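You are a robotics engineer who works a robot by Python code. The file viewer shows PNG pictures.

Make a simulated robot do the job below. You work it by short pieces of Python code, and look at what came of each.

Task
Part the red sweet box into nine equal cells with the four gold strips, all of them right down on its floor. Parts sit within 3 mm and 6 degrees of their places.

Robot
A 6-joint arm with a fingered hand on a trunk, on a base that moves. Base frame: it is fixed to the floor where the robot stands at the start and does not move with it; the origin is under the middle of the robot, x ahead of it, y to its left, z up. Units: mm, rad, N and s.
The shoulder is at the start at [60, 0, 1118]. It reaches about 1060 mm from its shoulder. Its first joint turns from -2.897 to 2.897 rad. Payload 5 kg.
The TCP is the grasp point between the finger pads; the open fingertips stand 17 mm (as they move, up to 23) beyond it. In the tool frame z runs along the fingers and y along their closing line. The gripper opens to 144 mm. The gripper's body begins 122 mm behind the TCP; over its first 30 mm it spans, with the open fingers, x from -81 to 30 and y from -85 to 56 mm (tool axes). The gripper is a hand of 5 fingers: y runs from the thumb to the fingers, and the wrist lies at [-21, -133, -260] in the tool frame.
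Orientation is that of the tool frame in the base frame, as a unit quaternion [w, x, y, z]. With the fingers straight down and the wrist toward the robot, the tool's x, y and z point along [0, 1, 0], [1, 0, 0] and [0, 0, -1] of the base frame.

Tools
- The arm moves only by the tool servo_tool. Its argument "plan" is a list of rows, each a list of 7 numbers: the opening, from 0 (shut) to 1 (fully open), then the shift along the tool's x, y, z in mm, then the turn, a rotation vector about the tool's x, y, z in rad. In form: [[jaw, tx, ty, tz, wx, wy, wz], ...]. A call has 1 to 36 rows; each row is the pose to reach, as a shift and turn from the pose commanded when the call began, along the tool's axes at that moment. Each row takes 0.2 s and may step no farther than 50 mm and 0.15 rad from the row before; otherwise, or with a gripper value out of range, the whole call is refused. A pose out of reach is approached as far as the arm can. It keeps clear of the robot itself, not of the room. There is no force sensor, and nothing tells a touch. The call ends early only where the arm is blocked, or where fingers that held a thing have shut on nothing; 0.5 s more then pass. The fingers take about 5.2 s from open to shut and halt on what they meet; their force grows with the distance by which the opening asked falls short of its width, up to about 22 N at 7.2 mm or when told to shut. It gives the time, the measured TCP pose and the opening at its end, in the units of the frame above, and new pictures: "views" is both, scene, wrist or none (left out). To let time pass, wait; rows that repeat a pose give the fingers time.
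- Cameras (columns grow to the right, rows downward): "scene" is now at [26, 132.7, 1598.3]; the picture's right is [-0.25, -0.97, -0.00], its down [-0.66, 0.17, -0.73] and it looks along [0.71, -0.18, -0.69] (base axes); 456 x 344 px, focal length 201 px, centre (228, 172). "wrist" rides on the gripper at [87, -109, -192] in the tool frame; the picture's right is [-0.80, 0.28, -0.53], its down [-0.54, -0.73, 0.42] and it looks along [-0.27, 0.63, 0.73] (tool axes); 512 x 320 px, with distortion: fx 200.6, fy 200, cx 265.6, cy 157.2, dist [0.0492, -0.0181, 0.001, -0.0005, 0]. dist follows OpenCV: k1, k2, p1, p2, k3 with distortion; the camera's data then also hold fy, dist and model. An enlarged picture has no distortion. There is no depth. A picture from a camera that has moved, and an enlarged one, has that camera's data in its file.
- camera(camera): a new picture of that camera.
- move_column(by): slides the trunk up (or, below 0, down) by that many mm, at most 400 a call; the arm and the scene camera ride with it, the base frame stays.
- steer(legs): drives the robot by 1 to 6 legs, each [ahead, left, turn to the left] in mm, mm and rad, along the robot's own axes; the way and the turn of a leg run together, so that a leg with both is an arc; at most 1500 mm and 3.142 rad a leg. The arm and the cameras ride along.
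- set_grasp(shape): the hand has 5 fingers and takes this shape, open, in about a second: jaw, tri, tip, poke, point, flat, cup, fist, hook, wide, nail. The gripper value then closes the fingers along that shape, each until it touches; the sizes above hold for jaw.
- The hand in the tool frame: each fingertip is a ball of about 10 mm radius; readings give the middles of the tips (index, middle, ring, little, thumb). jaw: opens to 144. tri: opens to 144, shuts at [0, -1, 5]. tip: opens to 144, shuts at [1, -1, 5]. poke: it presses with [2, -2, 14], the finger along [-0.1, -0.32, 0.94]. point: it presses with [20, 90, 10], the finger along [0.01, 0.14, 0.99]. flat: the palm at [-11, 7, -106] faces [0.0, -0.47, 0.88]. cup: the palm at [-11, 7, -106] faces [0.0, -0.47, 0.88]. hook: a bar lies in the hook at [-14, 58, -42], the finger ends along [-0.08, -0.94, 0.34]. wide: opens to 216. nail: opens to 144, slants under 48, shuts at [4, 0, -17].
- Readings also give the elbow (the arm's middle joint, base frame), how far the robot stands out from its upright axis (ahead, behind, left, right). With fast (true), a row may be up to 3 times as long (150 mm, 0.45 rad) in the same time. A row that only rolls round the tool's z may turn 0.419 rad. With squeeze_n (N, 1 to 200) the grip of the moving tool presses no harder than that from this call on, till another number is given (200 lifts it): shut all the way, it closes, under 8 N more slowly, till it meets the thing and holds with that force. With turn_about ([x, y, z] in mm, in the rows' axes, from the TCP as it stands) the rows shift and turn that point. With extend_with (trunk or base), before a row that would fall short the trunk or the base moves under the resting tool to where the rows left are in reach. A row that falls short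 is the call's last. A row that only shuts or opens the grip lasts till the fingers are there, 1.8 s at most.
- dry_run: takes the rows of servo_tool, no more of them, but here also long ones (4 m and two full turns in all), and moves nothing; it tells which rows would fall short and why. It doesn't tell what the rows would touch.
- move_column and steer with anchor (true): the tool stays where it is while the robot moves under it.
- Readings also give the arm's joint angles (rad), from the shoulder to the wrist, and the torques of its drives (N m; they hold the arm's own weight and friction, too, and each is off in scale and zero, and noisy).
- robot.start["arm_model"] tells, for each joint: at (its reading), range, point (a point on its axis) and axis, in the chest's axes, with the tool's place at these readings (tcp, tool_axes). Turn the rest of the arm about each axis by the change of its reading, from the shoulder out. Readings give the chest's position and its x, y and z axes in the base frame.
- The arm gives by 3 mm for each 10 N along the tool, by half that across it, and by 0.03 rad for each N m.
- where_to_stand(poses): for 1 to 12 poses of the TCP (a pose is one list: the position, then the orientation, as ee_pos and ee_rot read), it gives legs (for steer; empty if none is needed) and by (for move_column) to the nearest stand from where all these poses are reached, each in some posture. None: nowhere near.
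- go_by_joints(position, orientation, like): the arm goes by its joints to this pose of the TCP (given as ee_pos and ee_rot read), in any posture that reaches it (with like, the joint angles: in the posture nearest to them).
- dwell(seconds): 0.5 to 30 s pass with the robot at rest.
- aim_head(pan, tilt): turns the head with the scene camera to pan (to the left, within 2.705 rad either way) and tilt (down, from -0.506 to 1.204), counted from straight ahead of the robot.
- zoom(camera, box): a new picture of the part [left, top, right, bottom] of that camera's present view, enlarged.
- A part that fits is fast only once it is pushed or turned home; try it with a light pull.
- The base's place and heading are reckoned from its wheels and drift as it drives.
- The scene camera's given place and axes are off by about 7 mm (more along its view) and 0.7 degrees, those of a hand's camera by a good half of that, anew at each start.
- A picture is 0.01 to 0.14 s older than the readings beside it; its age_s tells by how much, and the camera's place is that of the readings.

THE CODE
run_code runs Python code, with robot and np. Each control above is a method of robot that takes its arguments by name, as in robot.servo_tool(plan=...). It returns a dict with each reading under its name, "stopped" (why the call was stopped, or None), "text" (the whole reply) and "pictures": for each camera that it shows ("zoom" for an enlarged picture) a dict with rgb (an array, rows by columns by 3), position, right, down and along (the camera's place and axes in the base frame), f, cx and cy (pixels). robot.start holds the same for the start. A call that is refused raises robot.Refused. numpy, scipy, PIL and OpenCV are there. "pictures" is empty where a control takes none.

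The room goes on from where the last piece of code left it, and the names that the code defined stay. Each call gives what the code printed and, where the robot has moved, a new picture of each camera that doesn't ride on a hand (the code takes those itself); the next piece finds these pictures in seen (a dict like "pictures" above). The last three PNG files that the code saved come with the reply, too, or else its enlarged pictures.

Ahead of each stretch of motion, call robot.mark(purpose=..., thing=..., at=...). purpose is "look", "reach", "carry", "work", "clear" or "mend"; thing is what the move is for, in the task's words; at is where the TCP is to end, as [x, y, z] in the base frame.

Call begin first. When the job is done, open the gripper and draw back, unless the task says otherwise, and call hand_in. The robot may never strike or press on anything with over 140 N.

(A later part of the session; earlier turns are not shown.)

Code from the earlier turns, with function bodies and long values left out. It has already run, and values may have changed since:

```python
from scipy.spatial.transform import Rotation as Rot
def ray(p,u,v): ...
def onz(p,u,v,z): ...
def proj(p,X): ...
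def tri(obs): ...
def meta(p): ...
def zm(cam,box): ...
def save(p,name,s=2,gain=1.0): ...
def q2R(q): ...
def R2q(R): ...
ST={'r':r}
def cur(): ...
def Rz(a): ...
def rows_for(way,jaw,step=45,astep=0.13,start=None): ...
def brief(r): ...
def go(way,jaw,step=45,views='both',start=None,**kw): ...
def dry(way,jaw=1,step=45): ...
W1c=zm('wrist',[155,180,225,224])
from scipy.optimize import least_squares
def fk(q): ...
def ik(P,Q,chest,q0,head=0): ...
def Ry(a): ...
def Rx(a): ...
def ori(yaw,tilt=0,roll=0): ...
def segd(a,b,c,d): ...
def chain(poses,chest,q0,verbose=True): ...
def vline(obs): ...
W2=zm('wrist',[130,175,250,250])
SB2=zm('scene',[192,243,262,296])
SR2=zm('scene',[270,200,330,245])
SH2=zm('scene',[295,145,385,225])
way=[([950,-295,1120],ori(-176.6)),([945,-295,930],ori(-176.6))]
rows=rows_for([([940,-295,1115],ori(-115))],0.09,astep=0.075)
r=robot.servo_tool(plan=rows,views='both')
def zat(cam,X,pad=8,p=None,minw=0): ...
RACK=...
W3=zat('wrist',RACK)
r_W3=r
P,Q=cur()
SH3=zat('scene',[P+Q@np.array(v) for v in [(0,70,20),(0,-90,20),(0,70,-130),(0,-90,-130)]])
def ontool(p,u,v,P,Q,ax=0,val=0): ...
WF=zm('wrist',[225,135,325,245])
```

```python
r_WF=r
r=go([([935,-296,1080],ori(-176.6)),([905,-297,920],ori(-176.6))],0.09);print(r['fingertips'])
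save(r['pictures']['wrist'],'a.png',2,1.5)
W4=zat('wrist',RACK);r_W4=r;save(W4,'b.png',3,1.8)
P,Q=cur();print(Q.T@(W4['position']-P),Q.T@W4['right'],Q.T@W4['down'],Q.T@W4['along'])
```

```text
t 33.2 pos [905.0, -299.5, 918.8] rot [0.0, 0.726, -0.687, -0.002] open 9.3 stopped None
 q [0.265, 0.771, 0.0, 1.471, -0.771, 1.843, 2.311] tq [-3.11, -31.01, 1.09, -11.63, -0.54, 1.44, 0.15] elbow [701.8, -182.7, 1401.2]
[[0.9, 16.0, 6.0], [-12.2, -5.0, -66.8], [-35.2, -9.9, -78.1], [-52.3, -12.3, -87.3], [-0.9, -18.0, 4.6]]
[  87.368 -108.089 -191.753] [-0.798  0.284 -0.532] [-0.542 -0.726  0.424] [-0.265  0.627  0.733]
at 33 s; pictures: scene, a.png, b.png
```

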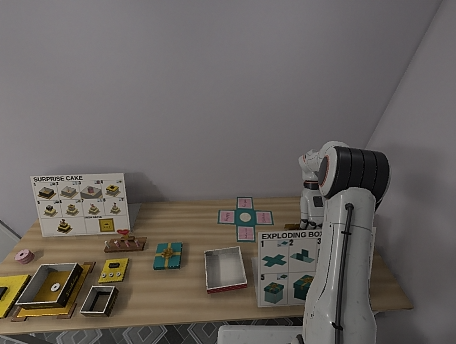

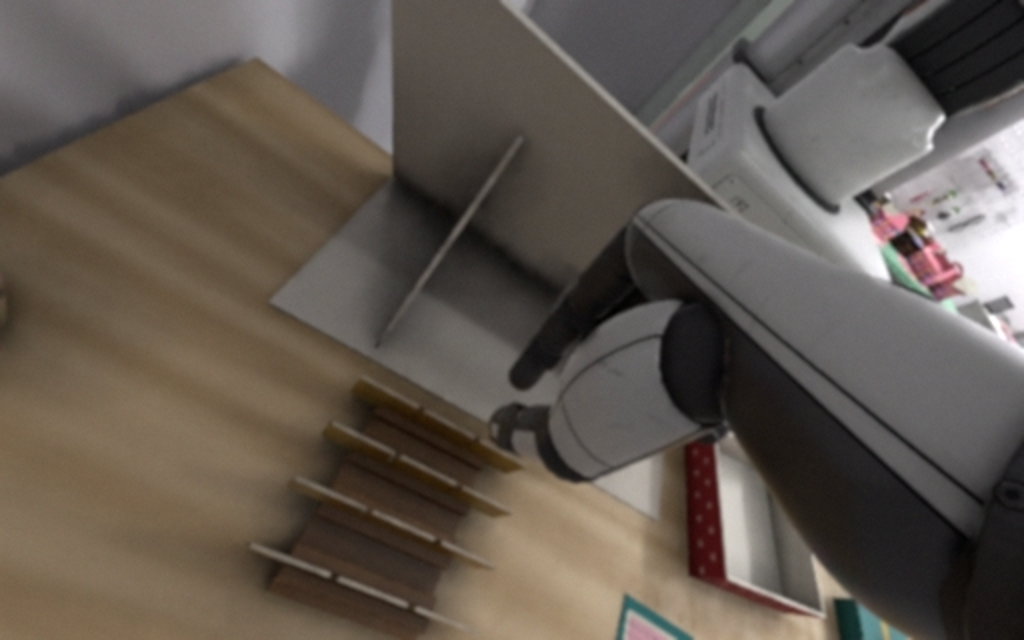

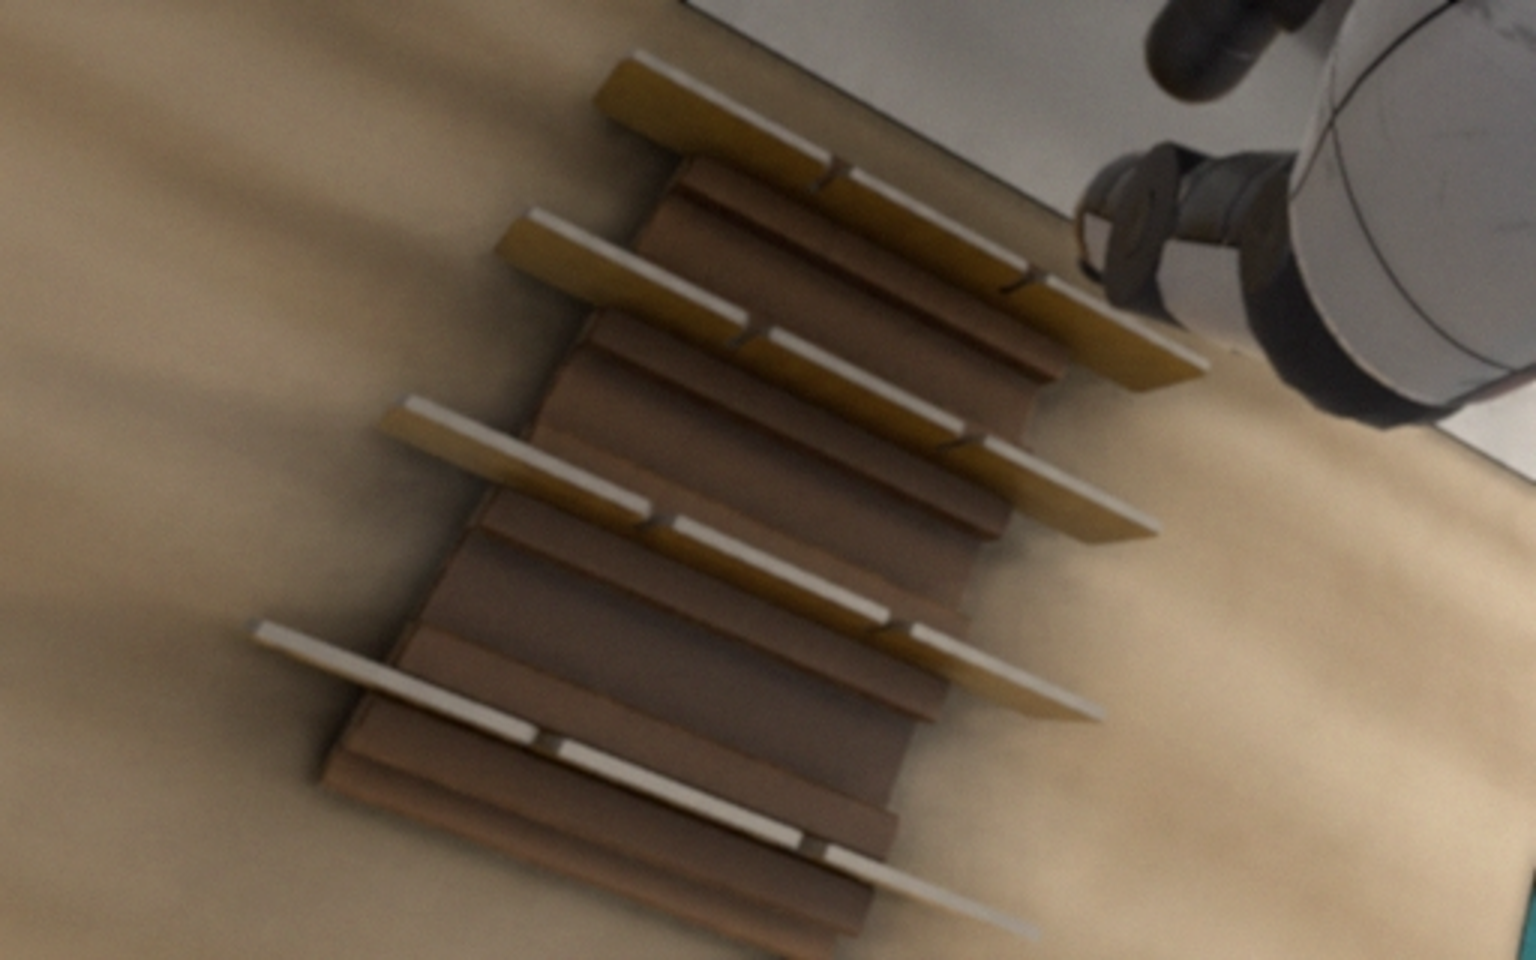

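```python
CMD={'P':cur()[0],'Q':cur()[1]}
def corr(p,c):
    # c: 3 shift (camera axes, mm), 3 rotvec (camera axes, deg)
    M=np.stack([p['right'],p['down'],p['along']],1).astype(float)
    U,_,Vt=np.linalg.svd(M);M=U@Vt
    M2=M@Rot.from_rotvec(np.radians(c[3:6])).as_matrix()
    q=dict(p);q['position']=np.array(p['position'],float)+M@c[:3];q['right'],q['down'],q['along']=M2.T
    return q
WF3=r_W3['pictures']['wrist'];WF4=r_W4['pictures']['wrist']
obs=[(W2,2,{(4,1):(440,101),(4,-1):(610,98),(3,1):(445,224),(3,-1):(619,212),(2,1):(451,351),(2,-1):(629,332),(1,1):(456,486),(1,-1):(640,460)}),
(W3,2,{(4,-1):(393,183),(4,1):(378,348),(3,-1):(508,180),(3,1):(499,336),(2,-1):(615,176),(2,1):(612,326),(1,-1):(713,173),(1,1):(716,316)}),
(W4,3,{(1,-1):(841,167),(1,1):(1038,274),(2,-1):(758,325),(2,1):(976,434),(3,-1):(663,515),(3,1):(901,622),(4,-1):(547,741),(4,1):(814,845)})]
extra=[[(W2,1004/2,519/2),(WF,254/3,335/3),(WF4,271/2,303/2)],[(W3,780/2,66/2),(WF4,377/2,346/2)],[(W2,61/2,73/2)]]
def slotpt(x,k,s):
    c=x[:3];yaw,pitch,hs=x[3:6]
    return c+Rz(yaw)@np.array([(k-1)*pitch,s*hs,0])
def res(x,useF=0):
    c=x[6:12];out=[]
    for p,s,d in obs:
        pc=corr(p,c)
        for (k,sg),uv in d.items(): out+=list((proj(pc,slotpt(x,k,sg))[0]-np.array(uv)/s)/0.7)
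    for i,e in enumerate(extra[:2]):
        for p,u,v in e: out+=list((proj(corr(p,c),x[12+3*i:15+3*i])[0]-[u,v])/0.7)
    out+=list(c[:3]/4)+list(c[3:]/0.4)
    if useF:
        P,Q=np.array(r_WF['ee_pos']),q2R(r_WF['ee_rot'])
        out+=list((proj(corr(WF,c),P+Q@np.array([0.9,16,6]))[0]-np.array([650,465])/3)/2)
    return np.array(out)
x0=np.r_[903,-297,835,3.4,35,24,np.zeros(6),880,-460,795,865,-390,795]
for uf in (0,1):
    s=least_squares(res,x0,args=(uf,));print(s.x,np.sqrt(np.mean(s.fun**2)));print(np.sqrt(np.diag(np.linalg.inv(s.jac.T@s.jac))))
    P,Q=np.array(r_WF['ee_pos']),q2R(r_WF['ee_rot'])
    print(proj(corr(WF,s.x[6:12]),[P+Q@np.array(v) for v in r_WF['fingertips']])[[0,4]]*3)
XB=s.x
```

```text
[ 901.012 -304.837  813.07     3.443   36.248   25.232    2.036    3.068
   -0.061   -0.252   -0.196   -0.013  877.774 -467.317  774.009  861.678
 -384.587  773.537] 0.39556612955151427
[0.264 0.235 4.553 0.382 0.218 0.164 2.377 1.748 2.973 0.145 0.141 0.326
 1.026 1.146 4.947 2.017 1.308 6.647]
[[671.784 455.451]
 [611.171 679.348]]
[ 901.092 -304.797  818.324    3.413   36.177   25.182    4.83     1.212
   -3.142   -0.253   -0.212    0.031  877.798 -466.983  779.293  861.889
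 -384.351  779.068] 0.4207404141894986
[0.248 0.223 1.84  0.356 0.21  0.158 0.882 0.847 1.591 0.142 0.137 0.295
 0.982 1.102 2.622 2.004 1.279 5.041]
[[652.9   465.246]
 [591.41  687.056]]
at 33 s; pictures: none, as the robot has not moved
```

```python
CC=XB[6:12].copy()
W4a=zm('wrist',[160,183,228,237]);save(W4a,'a.png',3,2.2)
W4b=zm('wrist',[205,210,273,265]);save(W4b,'b.png',3,2.2)
Pst=XB[:3];Qst=Rz(XB[3])
def onpl(p,u,v,P,Q,ax,val,c=None): return ontool(corr(p,CC if c is None else c),u,v,P,Q,ax,val)
# strip 4 near face in W1c
for n,uv in dict(bl=(79,268),topl=(132,176),chl=(108,192),slotb=(560,211),mouthL=(569,163),mouthR=(626,160),slot2b=(986,196),railtop=(740,230)).items():
    print(n,onpl(W1c,uv[0]/3,uv[1]/3,Pst,Qst,0,3*XB[4]-1.3).round(1))
for n,uv in dict(bl=(592,101),tl=(633,60),br=(1138,393),tr=(1205,372),slotb=(812,192),rail=(900,262)).items():
    print(n,onpl(W4,uv[0]/3,uv[1]/3,Pst,Qst,0,1.3).round(1))
for n,uv in dict(a=(305,444),b=(337,134)).items(): print(n,onpl(W3,uv[0]/2,uv[1]/2,Pst,Qst,2,-38).round(1))
print(tri([(corr(W2,CC),243/2,535/2),(corr(W3,CC),683/2,468/2),(corr(W4,CC),1138/3,393/3)]))
print('rail top corner',tri([(corr(W2,CC),334/2,485/2),(corr(W3,CC),665/2,398/2),(corr(W4,CC),1060/3,377/3)]))
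```

```text
bl [107.2  73.4 -37.2]
topl [107.2  72.6  -2.1]
chl [107.2  74.2  -7.8]
slotb [107.2  24.2 -21.4]
mouthL [107.2  27.2  -2.2]
mouthR [107.2  21.1  -1.7]
slot2b [107.2 -26.4 -21.6]
railtop [107.2   0.8 -32.4]
bl [  1.3 -75.  -33. ]
tl [  1.3 -73.1  -0.4]
br [  1.3  73.4 -34.6]
tr [ 1.3 72.5 -1.1]
slotb [  1.3 -25.  -18.5]
rail [  1.3   3.3 -31.7]
a [122.9  49.2 -38. ]
b [123.3 -50.2 -38. ]
(array([ 897.041, -231.86 ,  782.846]), [1.27, 0.3, 1.06])
rail top corner (array([ 906.569, -254.395,  788.487]), [0.53, 0.91, 0.43])
at 33 s; pictures: a.png, b.png
```

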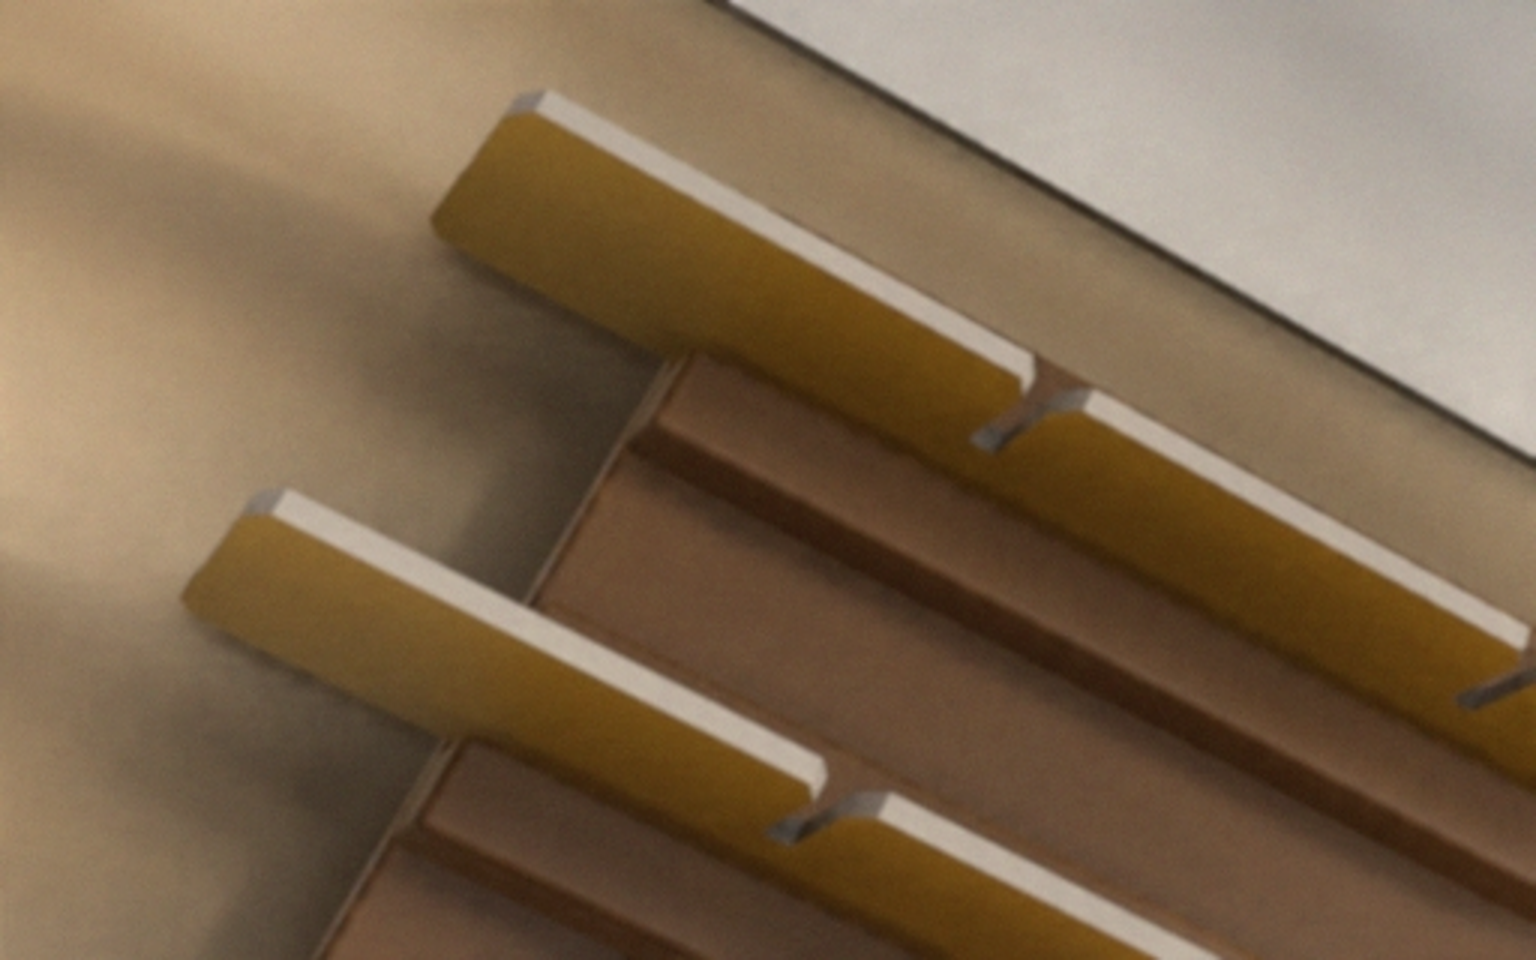

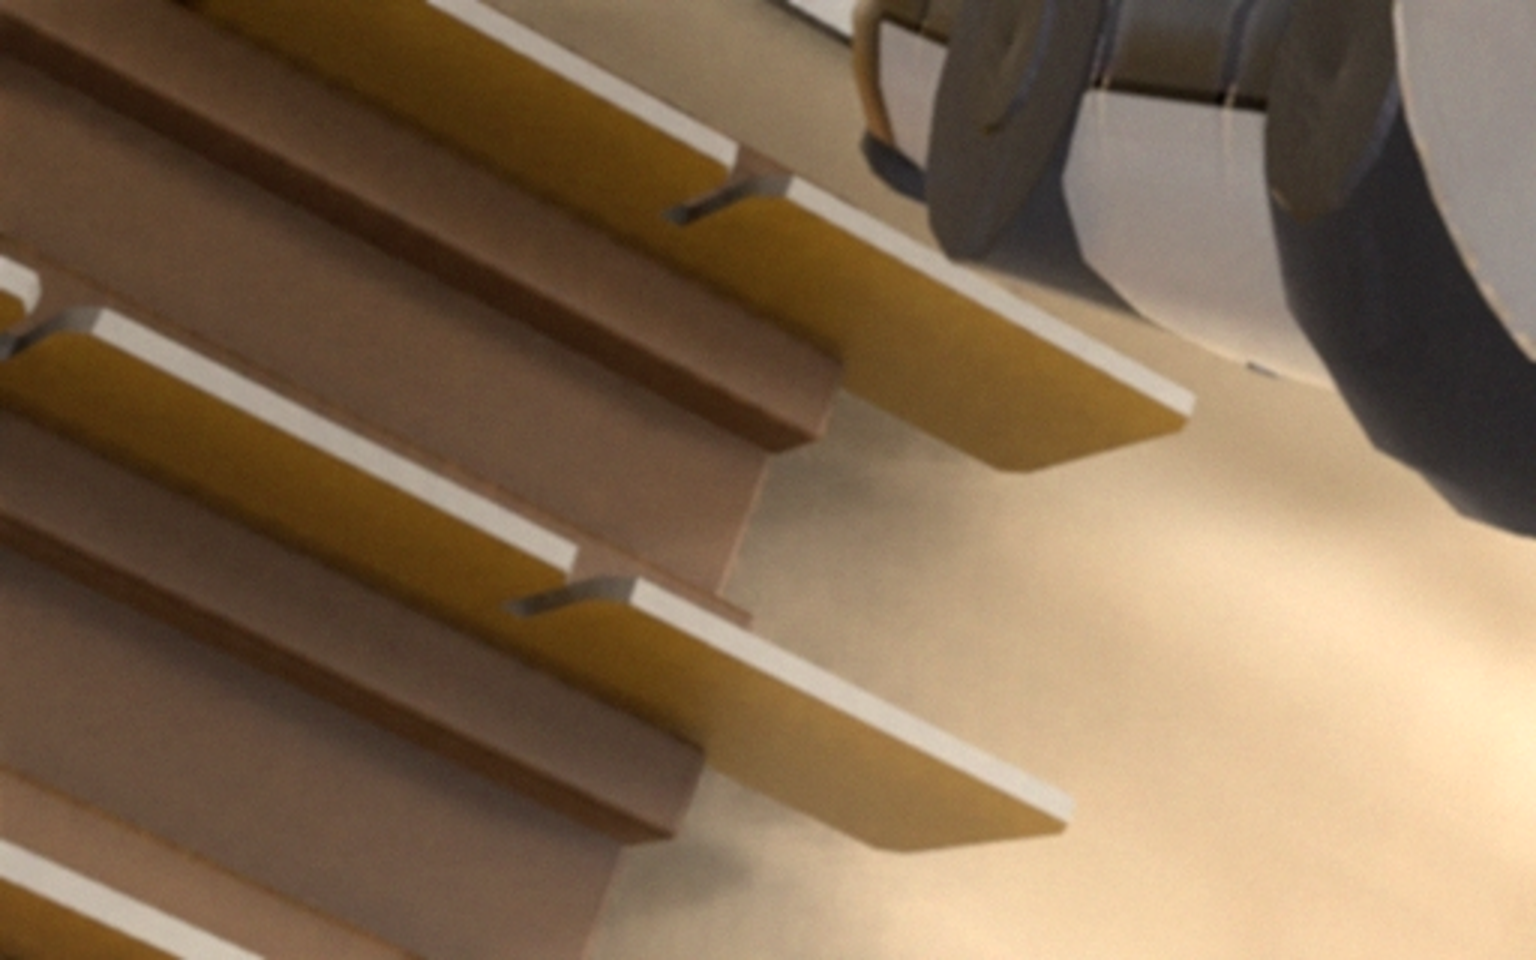

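```python
LOG=[]
def mv(way,jaw,step=45,astep=0.13,hold=0,views='wrist',quiet=False,**kw):
    rows=rows_for(way,jaw,step,astep,start=(CMD['P'],CMD['Q']))
    rows+= [rows[-1]]*hold
    r=robot.servo_tool(plan=rows,views=views,**kw);ST['r']=r
    CMD['P'],CMD['Q']=np.array(way[-1][0],float),way[-1][1]
    P,Q=cur();dP=P-CMD['P'];dR=np.degrees(Rot.from_matrix(Q@CMD['Q'].T).as_rotvec())
    LOG.append((CMD['P'].copy(),CMD['Q'].copy(),r))
    print('t',r['clock'],'rows',len(rows),'pos',r['ee_pos'],'dP',dP.round(1),'dR',dR.round(2),'open',r['opening'],'stopped',r['stopped'])
    if not quiet: print('  idx',r['fingertips'][0],'thumb',r['fingertips'][4],'q',r['joint angles'],'tq',r['joint torques'])
    if r['stopped'] or np.linalg.norm(dP)>6: print(r['text'])
    return r
robot.mark(purpose='reach',thing='first gold strip',at=[900.5,-304.8,813])
r=mv([([900.5,-304.8,870],ori(-176.6),25),([900.5,-304.8,843],ori(-176.6),14)],0.09)
W5=zat('wrist',RACK[[0,2,4,6]].tolist()+[[940,-225,820],[945,-380,820],[885,-305,850]]);r_W5=r;save(W5,'a.png',3,2.2)
P,Q=cur();print(Q.T@(W5['position']-P))
print(proj(corr(W5,CC),[slotpt(XB,k,s) for k in (1,2) for s in (-1,1)])*3)
```

```text
t 34.5 rows 4 pos [899.0, -305.6, 841.4] dP [-1.5 -0.8 -1.6] dR [0.   0.   0.09] open 9.3 stopped None
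  idx [0.9, 16.0, 6.0] thumb [-0.9, -18.0, 4.6] q [0.274, 0.892, 0.0, 1.475, -0.707, 1.672, 2.402] tq [-3.14, -31.46, 0.81, -9.99, -0.54, 1.52, 0.27]
[  87.601 -109.175 -193.8  ]
[[654.912 250.209]
 [936.045 415.684]
 [546.803 485.874]
 [860.69  653.743]]
at 34 s; pictures: scene, a.png
```

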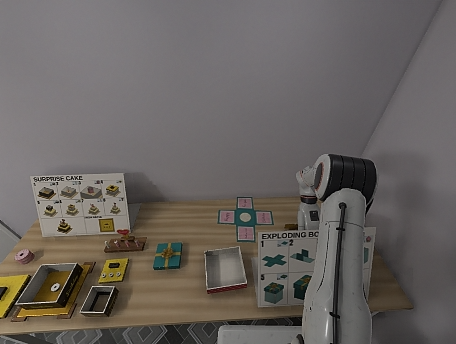

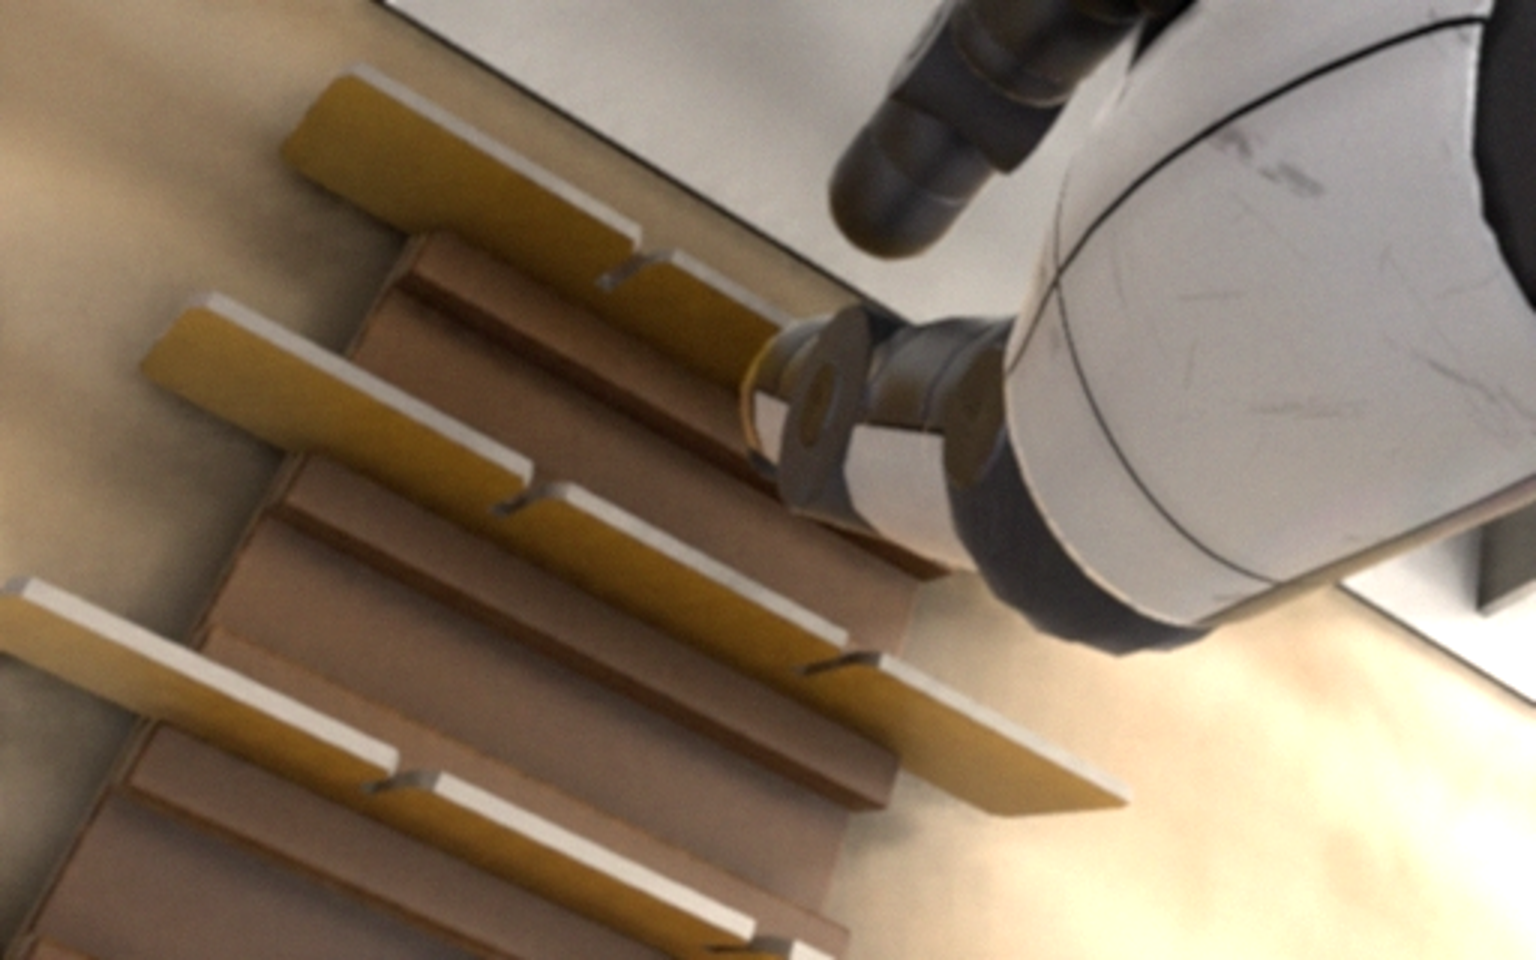

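```python
CMD['P']+=np.array([-1.3,-1.0,-0.5])
r=mv([([900.5,-304.8,812],ori(-176.6),10)],0.09)
BOXZ=[175,140,315,250]
W6=zm('wrist',BOXZ);r_W6=r;save(W6,'a.png',3,2.2)
P,Q=cur();print(Q.T@(W6['position']-P))
print(proj(corr(W6,CC),[slotpt(XB,k,s) for k in (1,2) for s in (-1,1)])*3)
```

```text
t 35.7 rows 4 pos [902.0, -303.2, 811.5] dP [ 1.5  1.6 -0.5] dR [0.   0.   0.09] open 9.3 stopped None
  idx [0.9, 16.0, 6.0] thumb [-0.9, -18.0, 4.6] q [0.271, 0.955, 0.0, 1.449, -0.688, 1.623, 2.429] tq [-2.83, -32.49, 1.22, -9.13, -0.42, 1.59, 0.24]
[  88.829 -109.601 -190.7  ]
[[ 781.872  383.024]
 [1089.351  573.613]
 [ 671.796  638.946]
 [1018.385  833.793]]
at 36 s; pictures: scene, a.png
```

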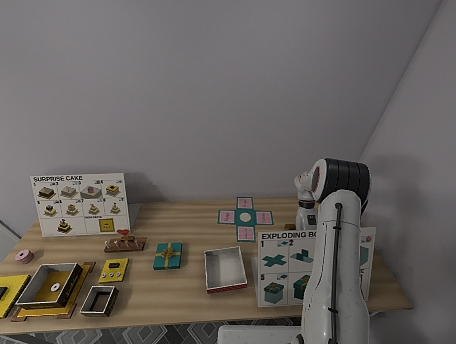

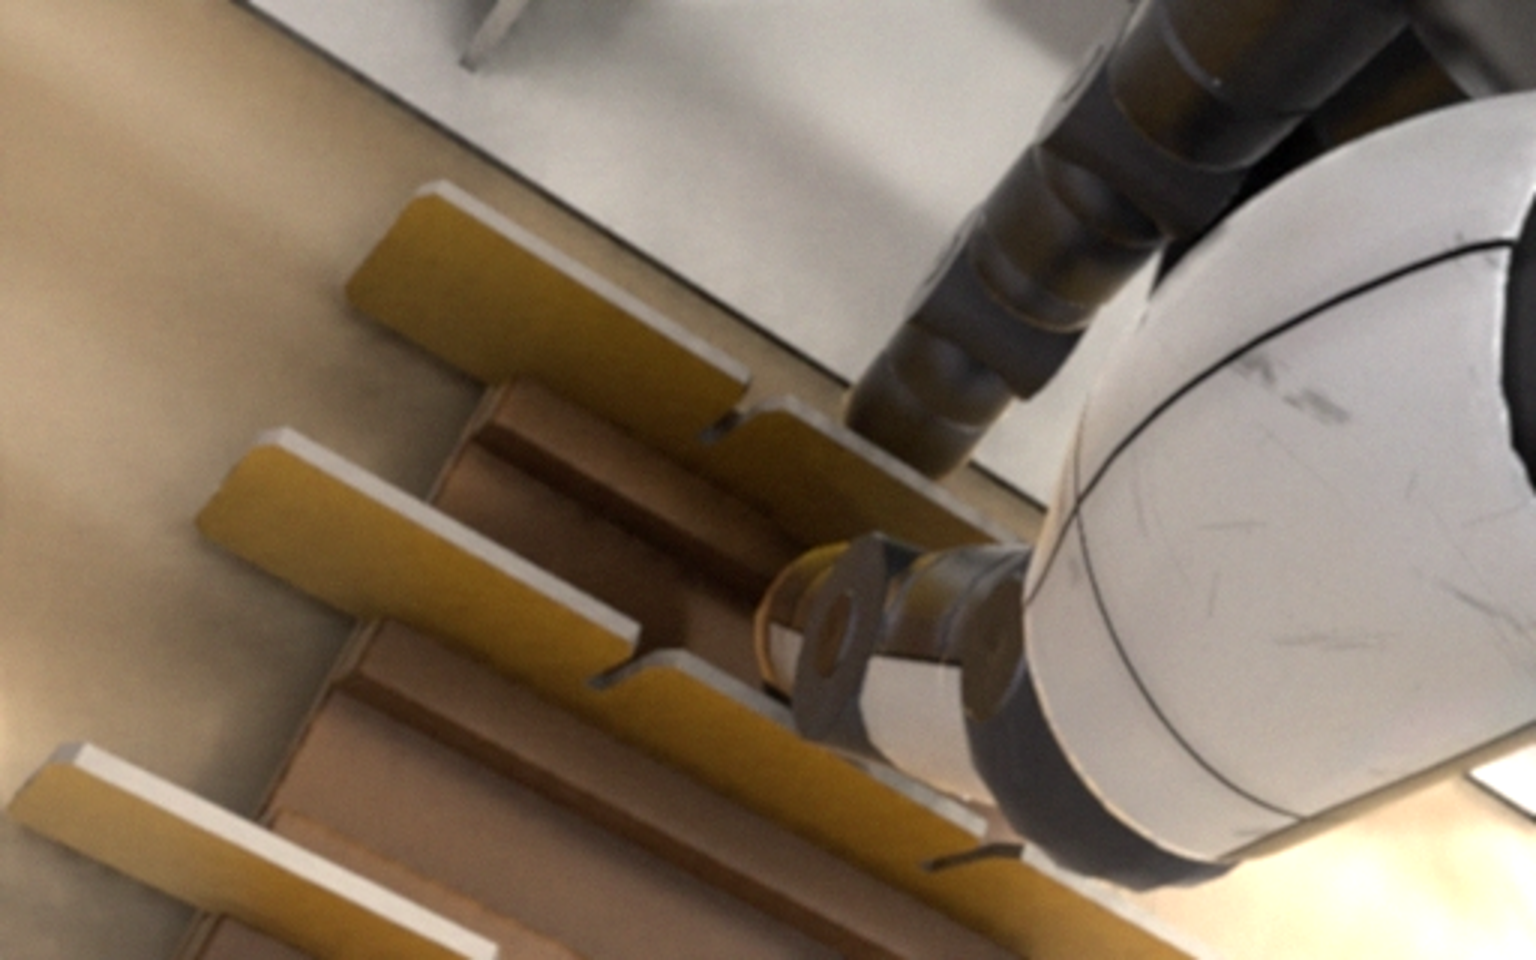

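```python
r=mv([(CMD['P'],CMD['Q'])],0.0,hold=1,squeeze_n=10)
W7=zm('wrist',BOXZ);r_W7=r;save(W7,'a.png',3,2.2)
P,Q=cur();print(Q.T@(W7['position']-P),W6['position'],W7['position'])
```

```text
t 36.8 rows 2 pos [901.6, -303.1, 811.6] dP [ 1.1  1.7 -0.4] dR [0.   0.   0.09] open 0.1 stopped None
  idx [2.4, 7.7, 6.7] thumb [0.0, -9.8, 3.5] q [0.272, 0.953, 0.0, 1.452, -0.686, 1.621, 2.431] tq [-3.21, -32.63, 1.04, -9.83, -0.58, 1.63, 0.16]
[  87.996 -107.448 -191.3  ] [1016.8 -385.2 1002.2] [1014.2 -384.4 1002.9]
at 37 s; pictures: scene, a.png
```

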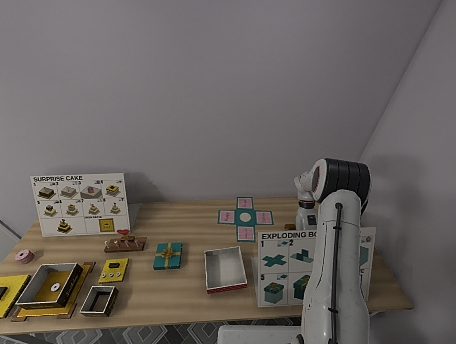

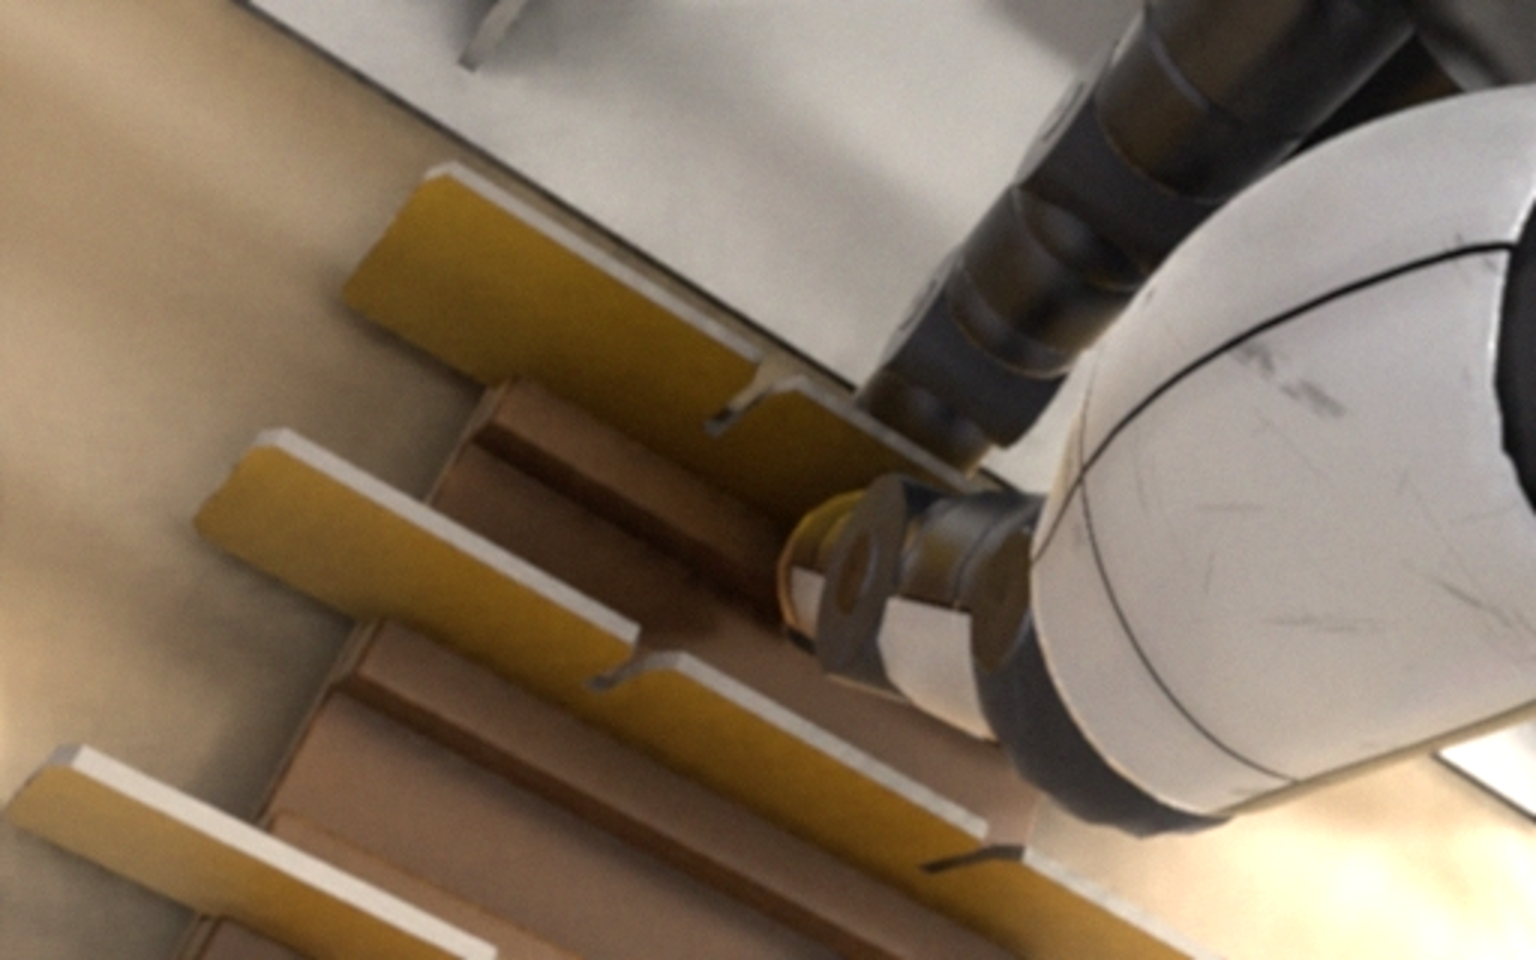

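```python
robot.mark(purpose='carry',thing='first gold strip',at=[770,50,812])
r=mv([(CMD['P']+[0,0,16],CMD['Q'],4)],0.0)
W8=zm('wrist',BOXZ);r_W8=r;save(W8,'a.png',3,2.2)
```

```text
t 38.0 rows 4 pos [901.7, -303.8, 829.5] dP [1.2 1.  1.5] dR [0.   0.   0.16] open 0.1 stopped None
  idx [2.4, 7.7, 6.7] thumb [0.0, -9.8, 3.5] q [0.272, 0.92, 0.0, 1.461, -0.698, 1.649, 2.412] tq [-3.19, -31.5, 1.0, -9.82, -0.7, 1.66, 0.12]
at 38 s; pictures: scene, a.png
```

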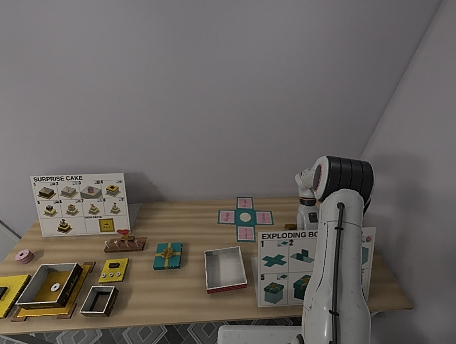

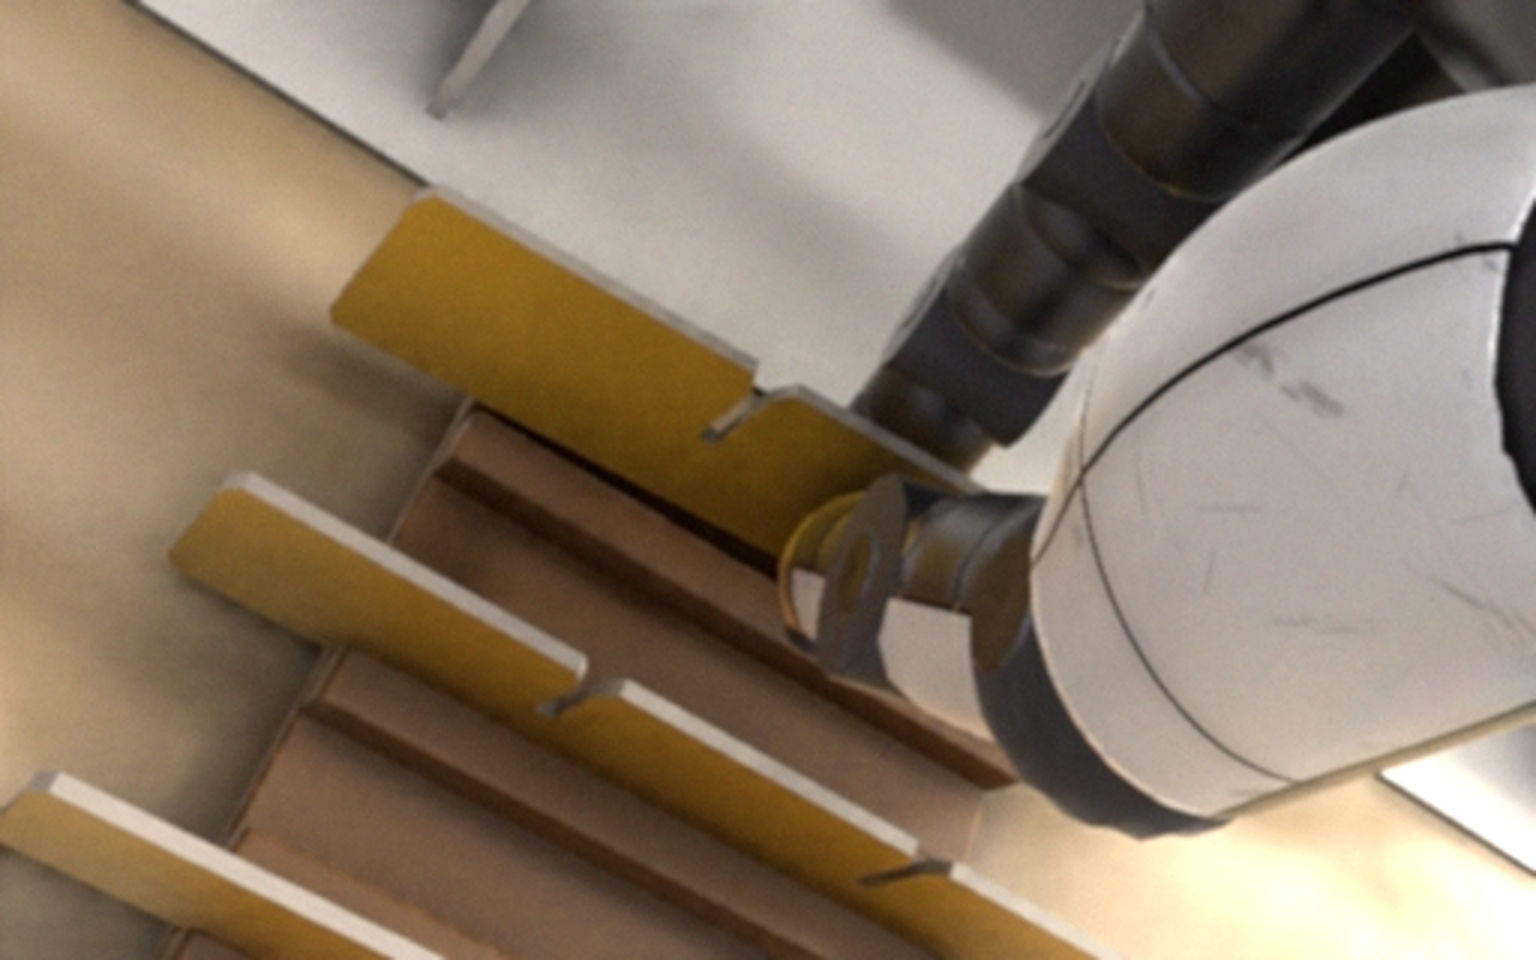

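```python
def dry2(way,jaw=0,step=45):
    rows=rows_for(way,jaw,step,start=(CMD['P'],CMD['Q']));d=robot.dry_run(plan=rows);print(len(rows),d['text'].split('\n')[0]);return 'every row' in d['text']
way=[([925,-290,890],ori(-176.6)),([940,-220,900],ori(-176)),([930,0,900],ori(-173)),([880,50,890],ori(-172))]
assert dry2(way+[([760,48,812],ori(-172,0,8))]) and dry2(way+[([760,48,812],ori(-172,0,-8))])
r=mv(way,0.0,views='both')
save(r['pictures']['wrist'],'a.png',2,1.6)
W9=zm('wrist',[195,150,275,215]);r_W9=r;save(W9,'b.png',3,2.0)
P,Q=cur()
S9=zat('scene',[P+Q@np.array(v) for v in [(90,0,40),(-90,0,40),(90,0,-40),(-90,0,-40)]]);save(S9,'c.png',3,1.6)
```

```text
15 every row is in reach
15 every row is in reach
t 41.1 rows 11 pos [878.1, 50.9, 888.8] dP [-1.9  0.9 -1.2] dR [-0.09  0.08 -0.13] open 0.1 stopped None
  idx [2.0, 6.6, 5.5] thumb [-1.1, -9.0, 4.4] q [-0.335, 0.778, 0.0, 1.543, -0.422, 1.754, 2.747] tq [-2.87, -30.42, 1.43, -10.53, 0.33, 2.17, 0.13]
at 41 s; pictures: scene, a.png, b.png, c.png
```

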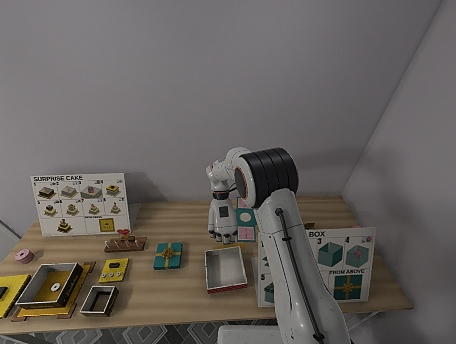

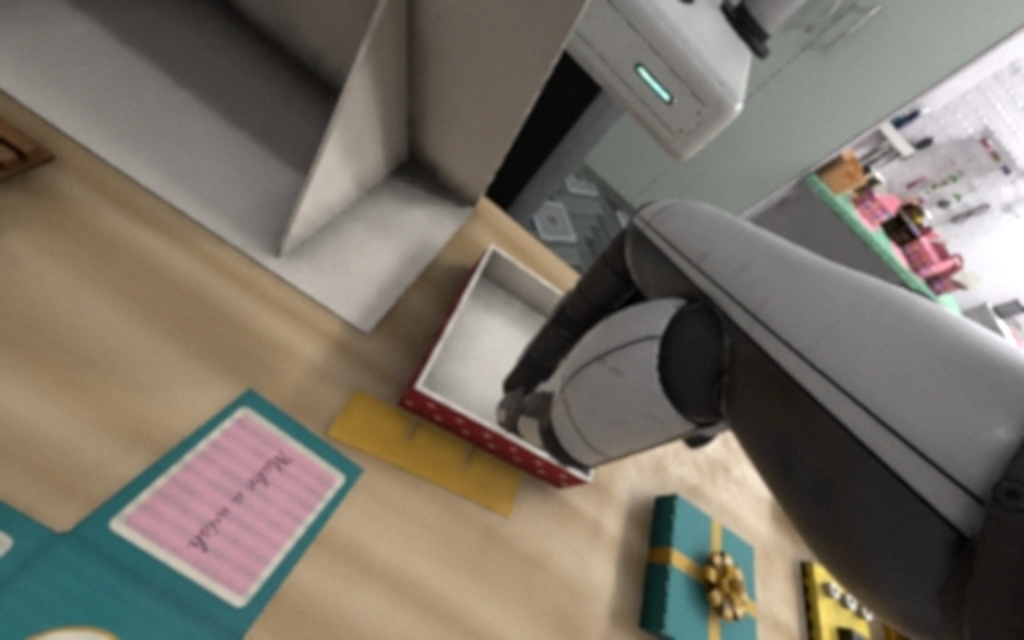

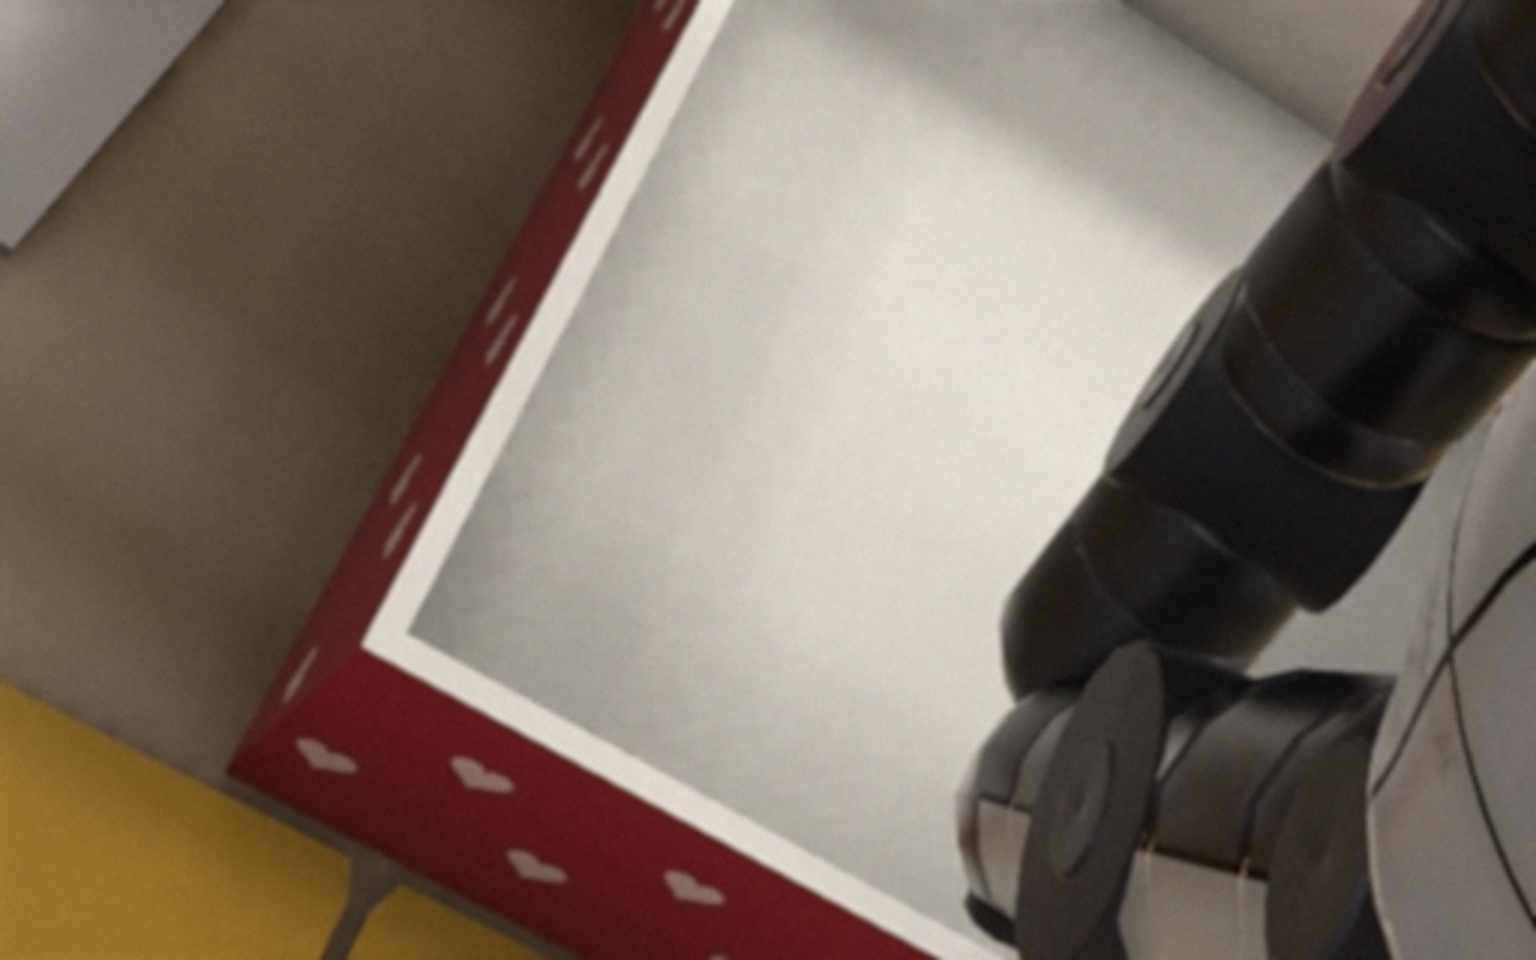

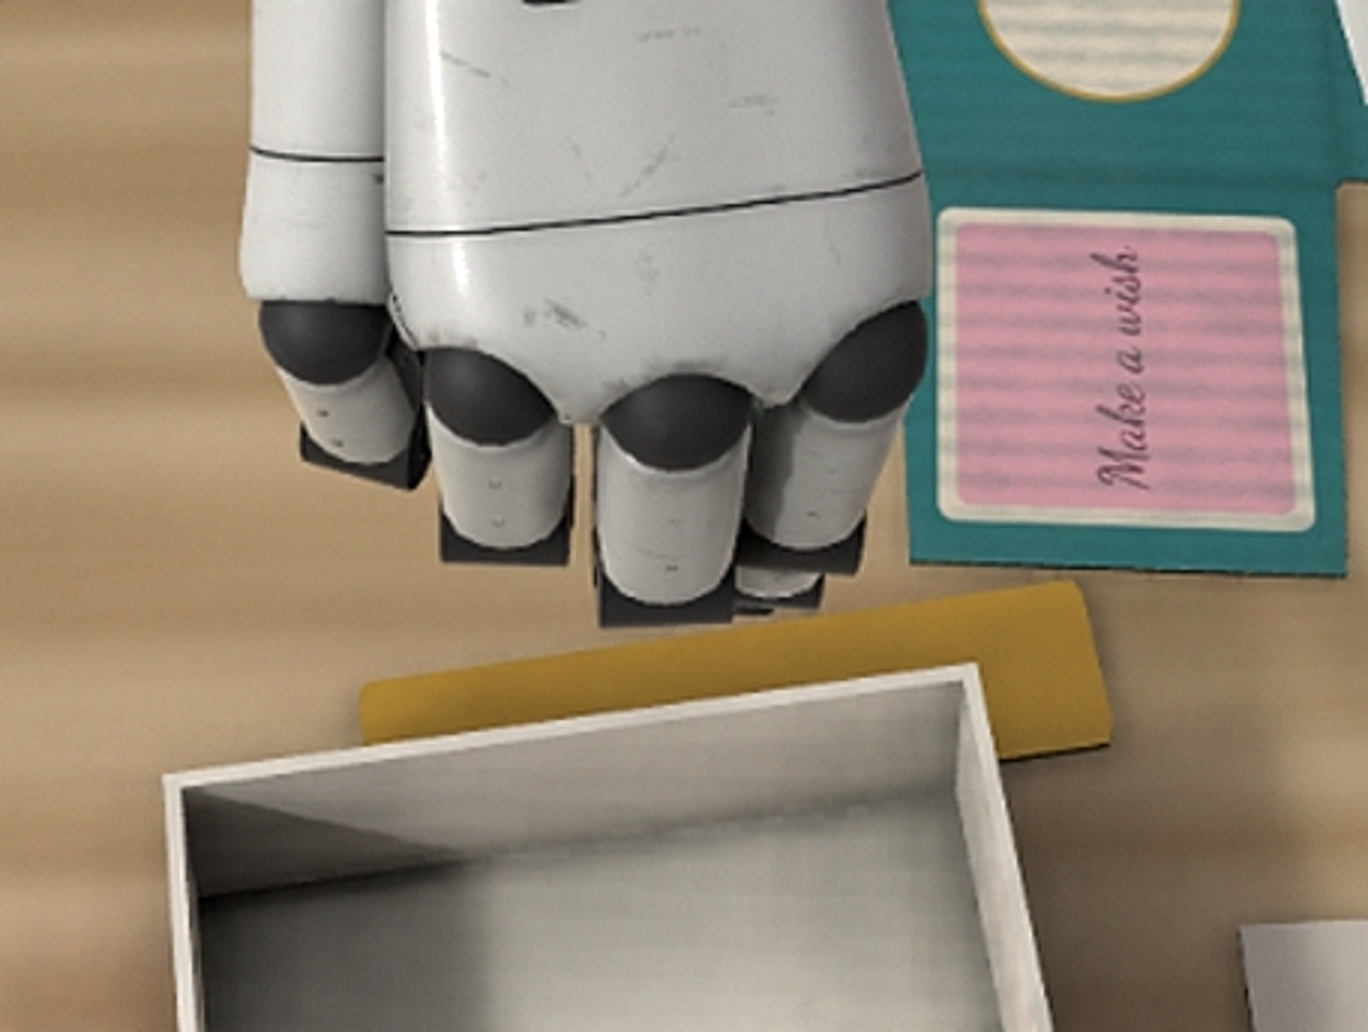

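```python
WFL=zm('wrist',[155,188,270,262]);save(WFL,'a.png',3,1.7)
WB9=zm('wrist',[190,115,305,250]);save(WB9,'b.png',3,1.7)
WFLa=zm('wrist',[158,190,222,235]);WFLb=zm('wrist',[205,213,269,260])
WB9a=zm('wrist',[215,118,295,175]);WB9b=zm('wrist',[240,205,305,250])
SB3=zm('scene',[195,238,262,296]);save(SB3,'c.png',3,1.5)
SBx=zm('scene',[192,243,262,296]);print(np.abs(SBx['rgb'].astype(int)-SB2['rgb'])[150:].mean())
print(r['text'])
```

```text
6.014416410441912
clock: 41.1
ee_pos: [878.1, 50.9, 888.8]
ee_rot: [0.001, 0.754, -0.657, 0.0]
opening: 0.1
shape: tip
fingertips: [[2.0, 6.6, 5.5], [-11.5, -2.0, -83.1], [-35.3, -5.1, -93.5], [-53.0, -6.5, -100.0], [-1.1, -9.0, 4.4]]
joint angles: [-0.335, 0.778, 0.0, 1.543, -0.422, 1.754, 2.747]
joint torques: [-2.87, -30.42, 1.43, -10.53, 0.33, 2.17, 0.13]
elbow: [699.3, -19.7, 1400.5]
joints allow a turn about the tool's z of: [0.349, -2.967]
trunk travel left (down, up): [-587.0, 3.0]
robot x, y, heading: [382.9, -108.2, 0.01]
stands out: [696.0, 319.0, 319.0, 319.0]
chest position: [379.3, -108.7, 1177.9]
chest axes: [[1.0, 0.0018, -0.0013], [-0.0018, 1.0, -0.001], [0.0013, 0.001, 1.0]]
head pan, tilt: [0.002, 0.7]
at 41 s; pictures: a.png, b.png, c.png
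```

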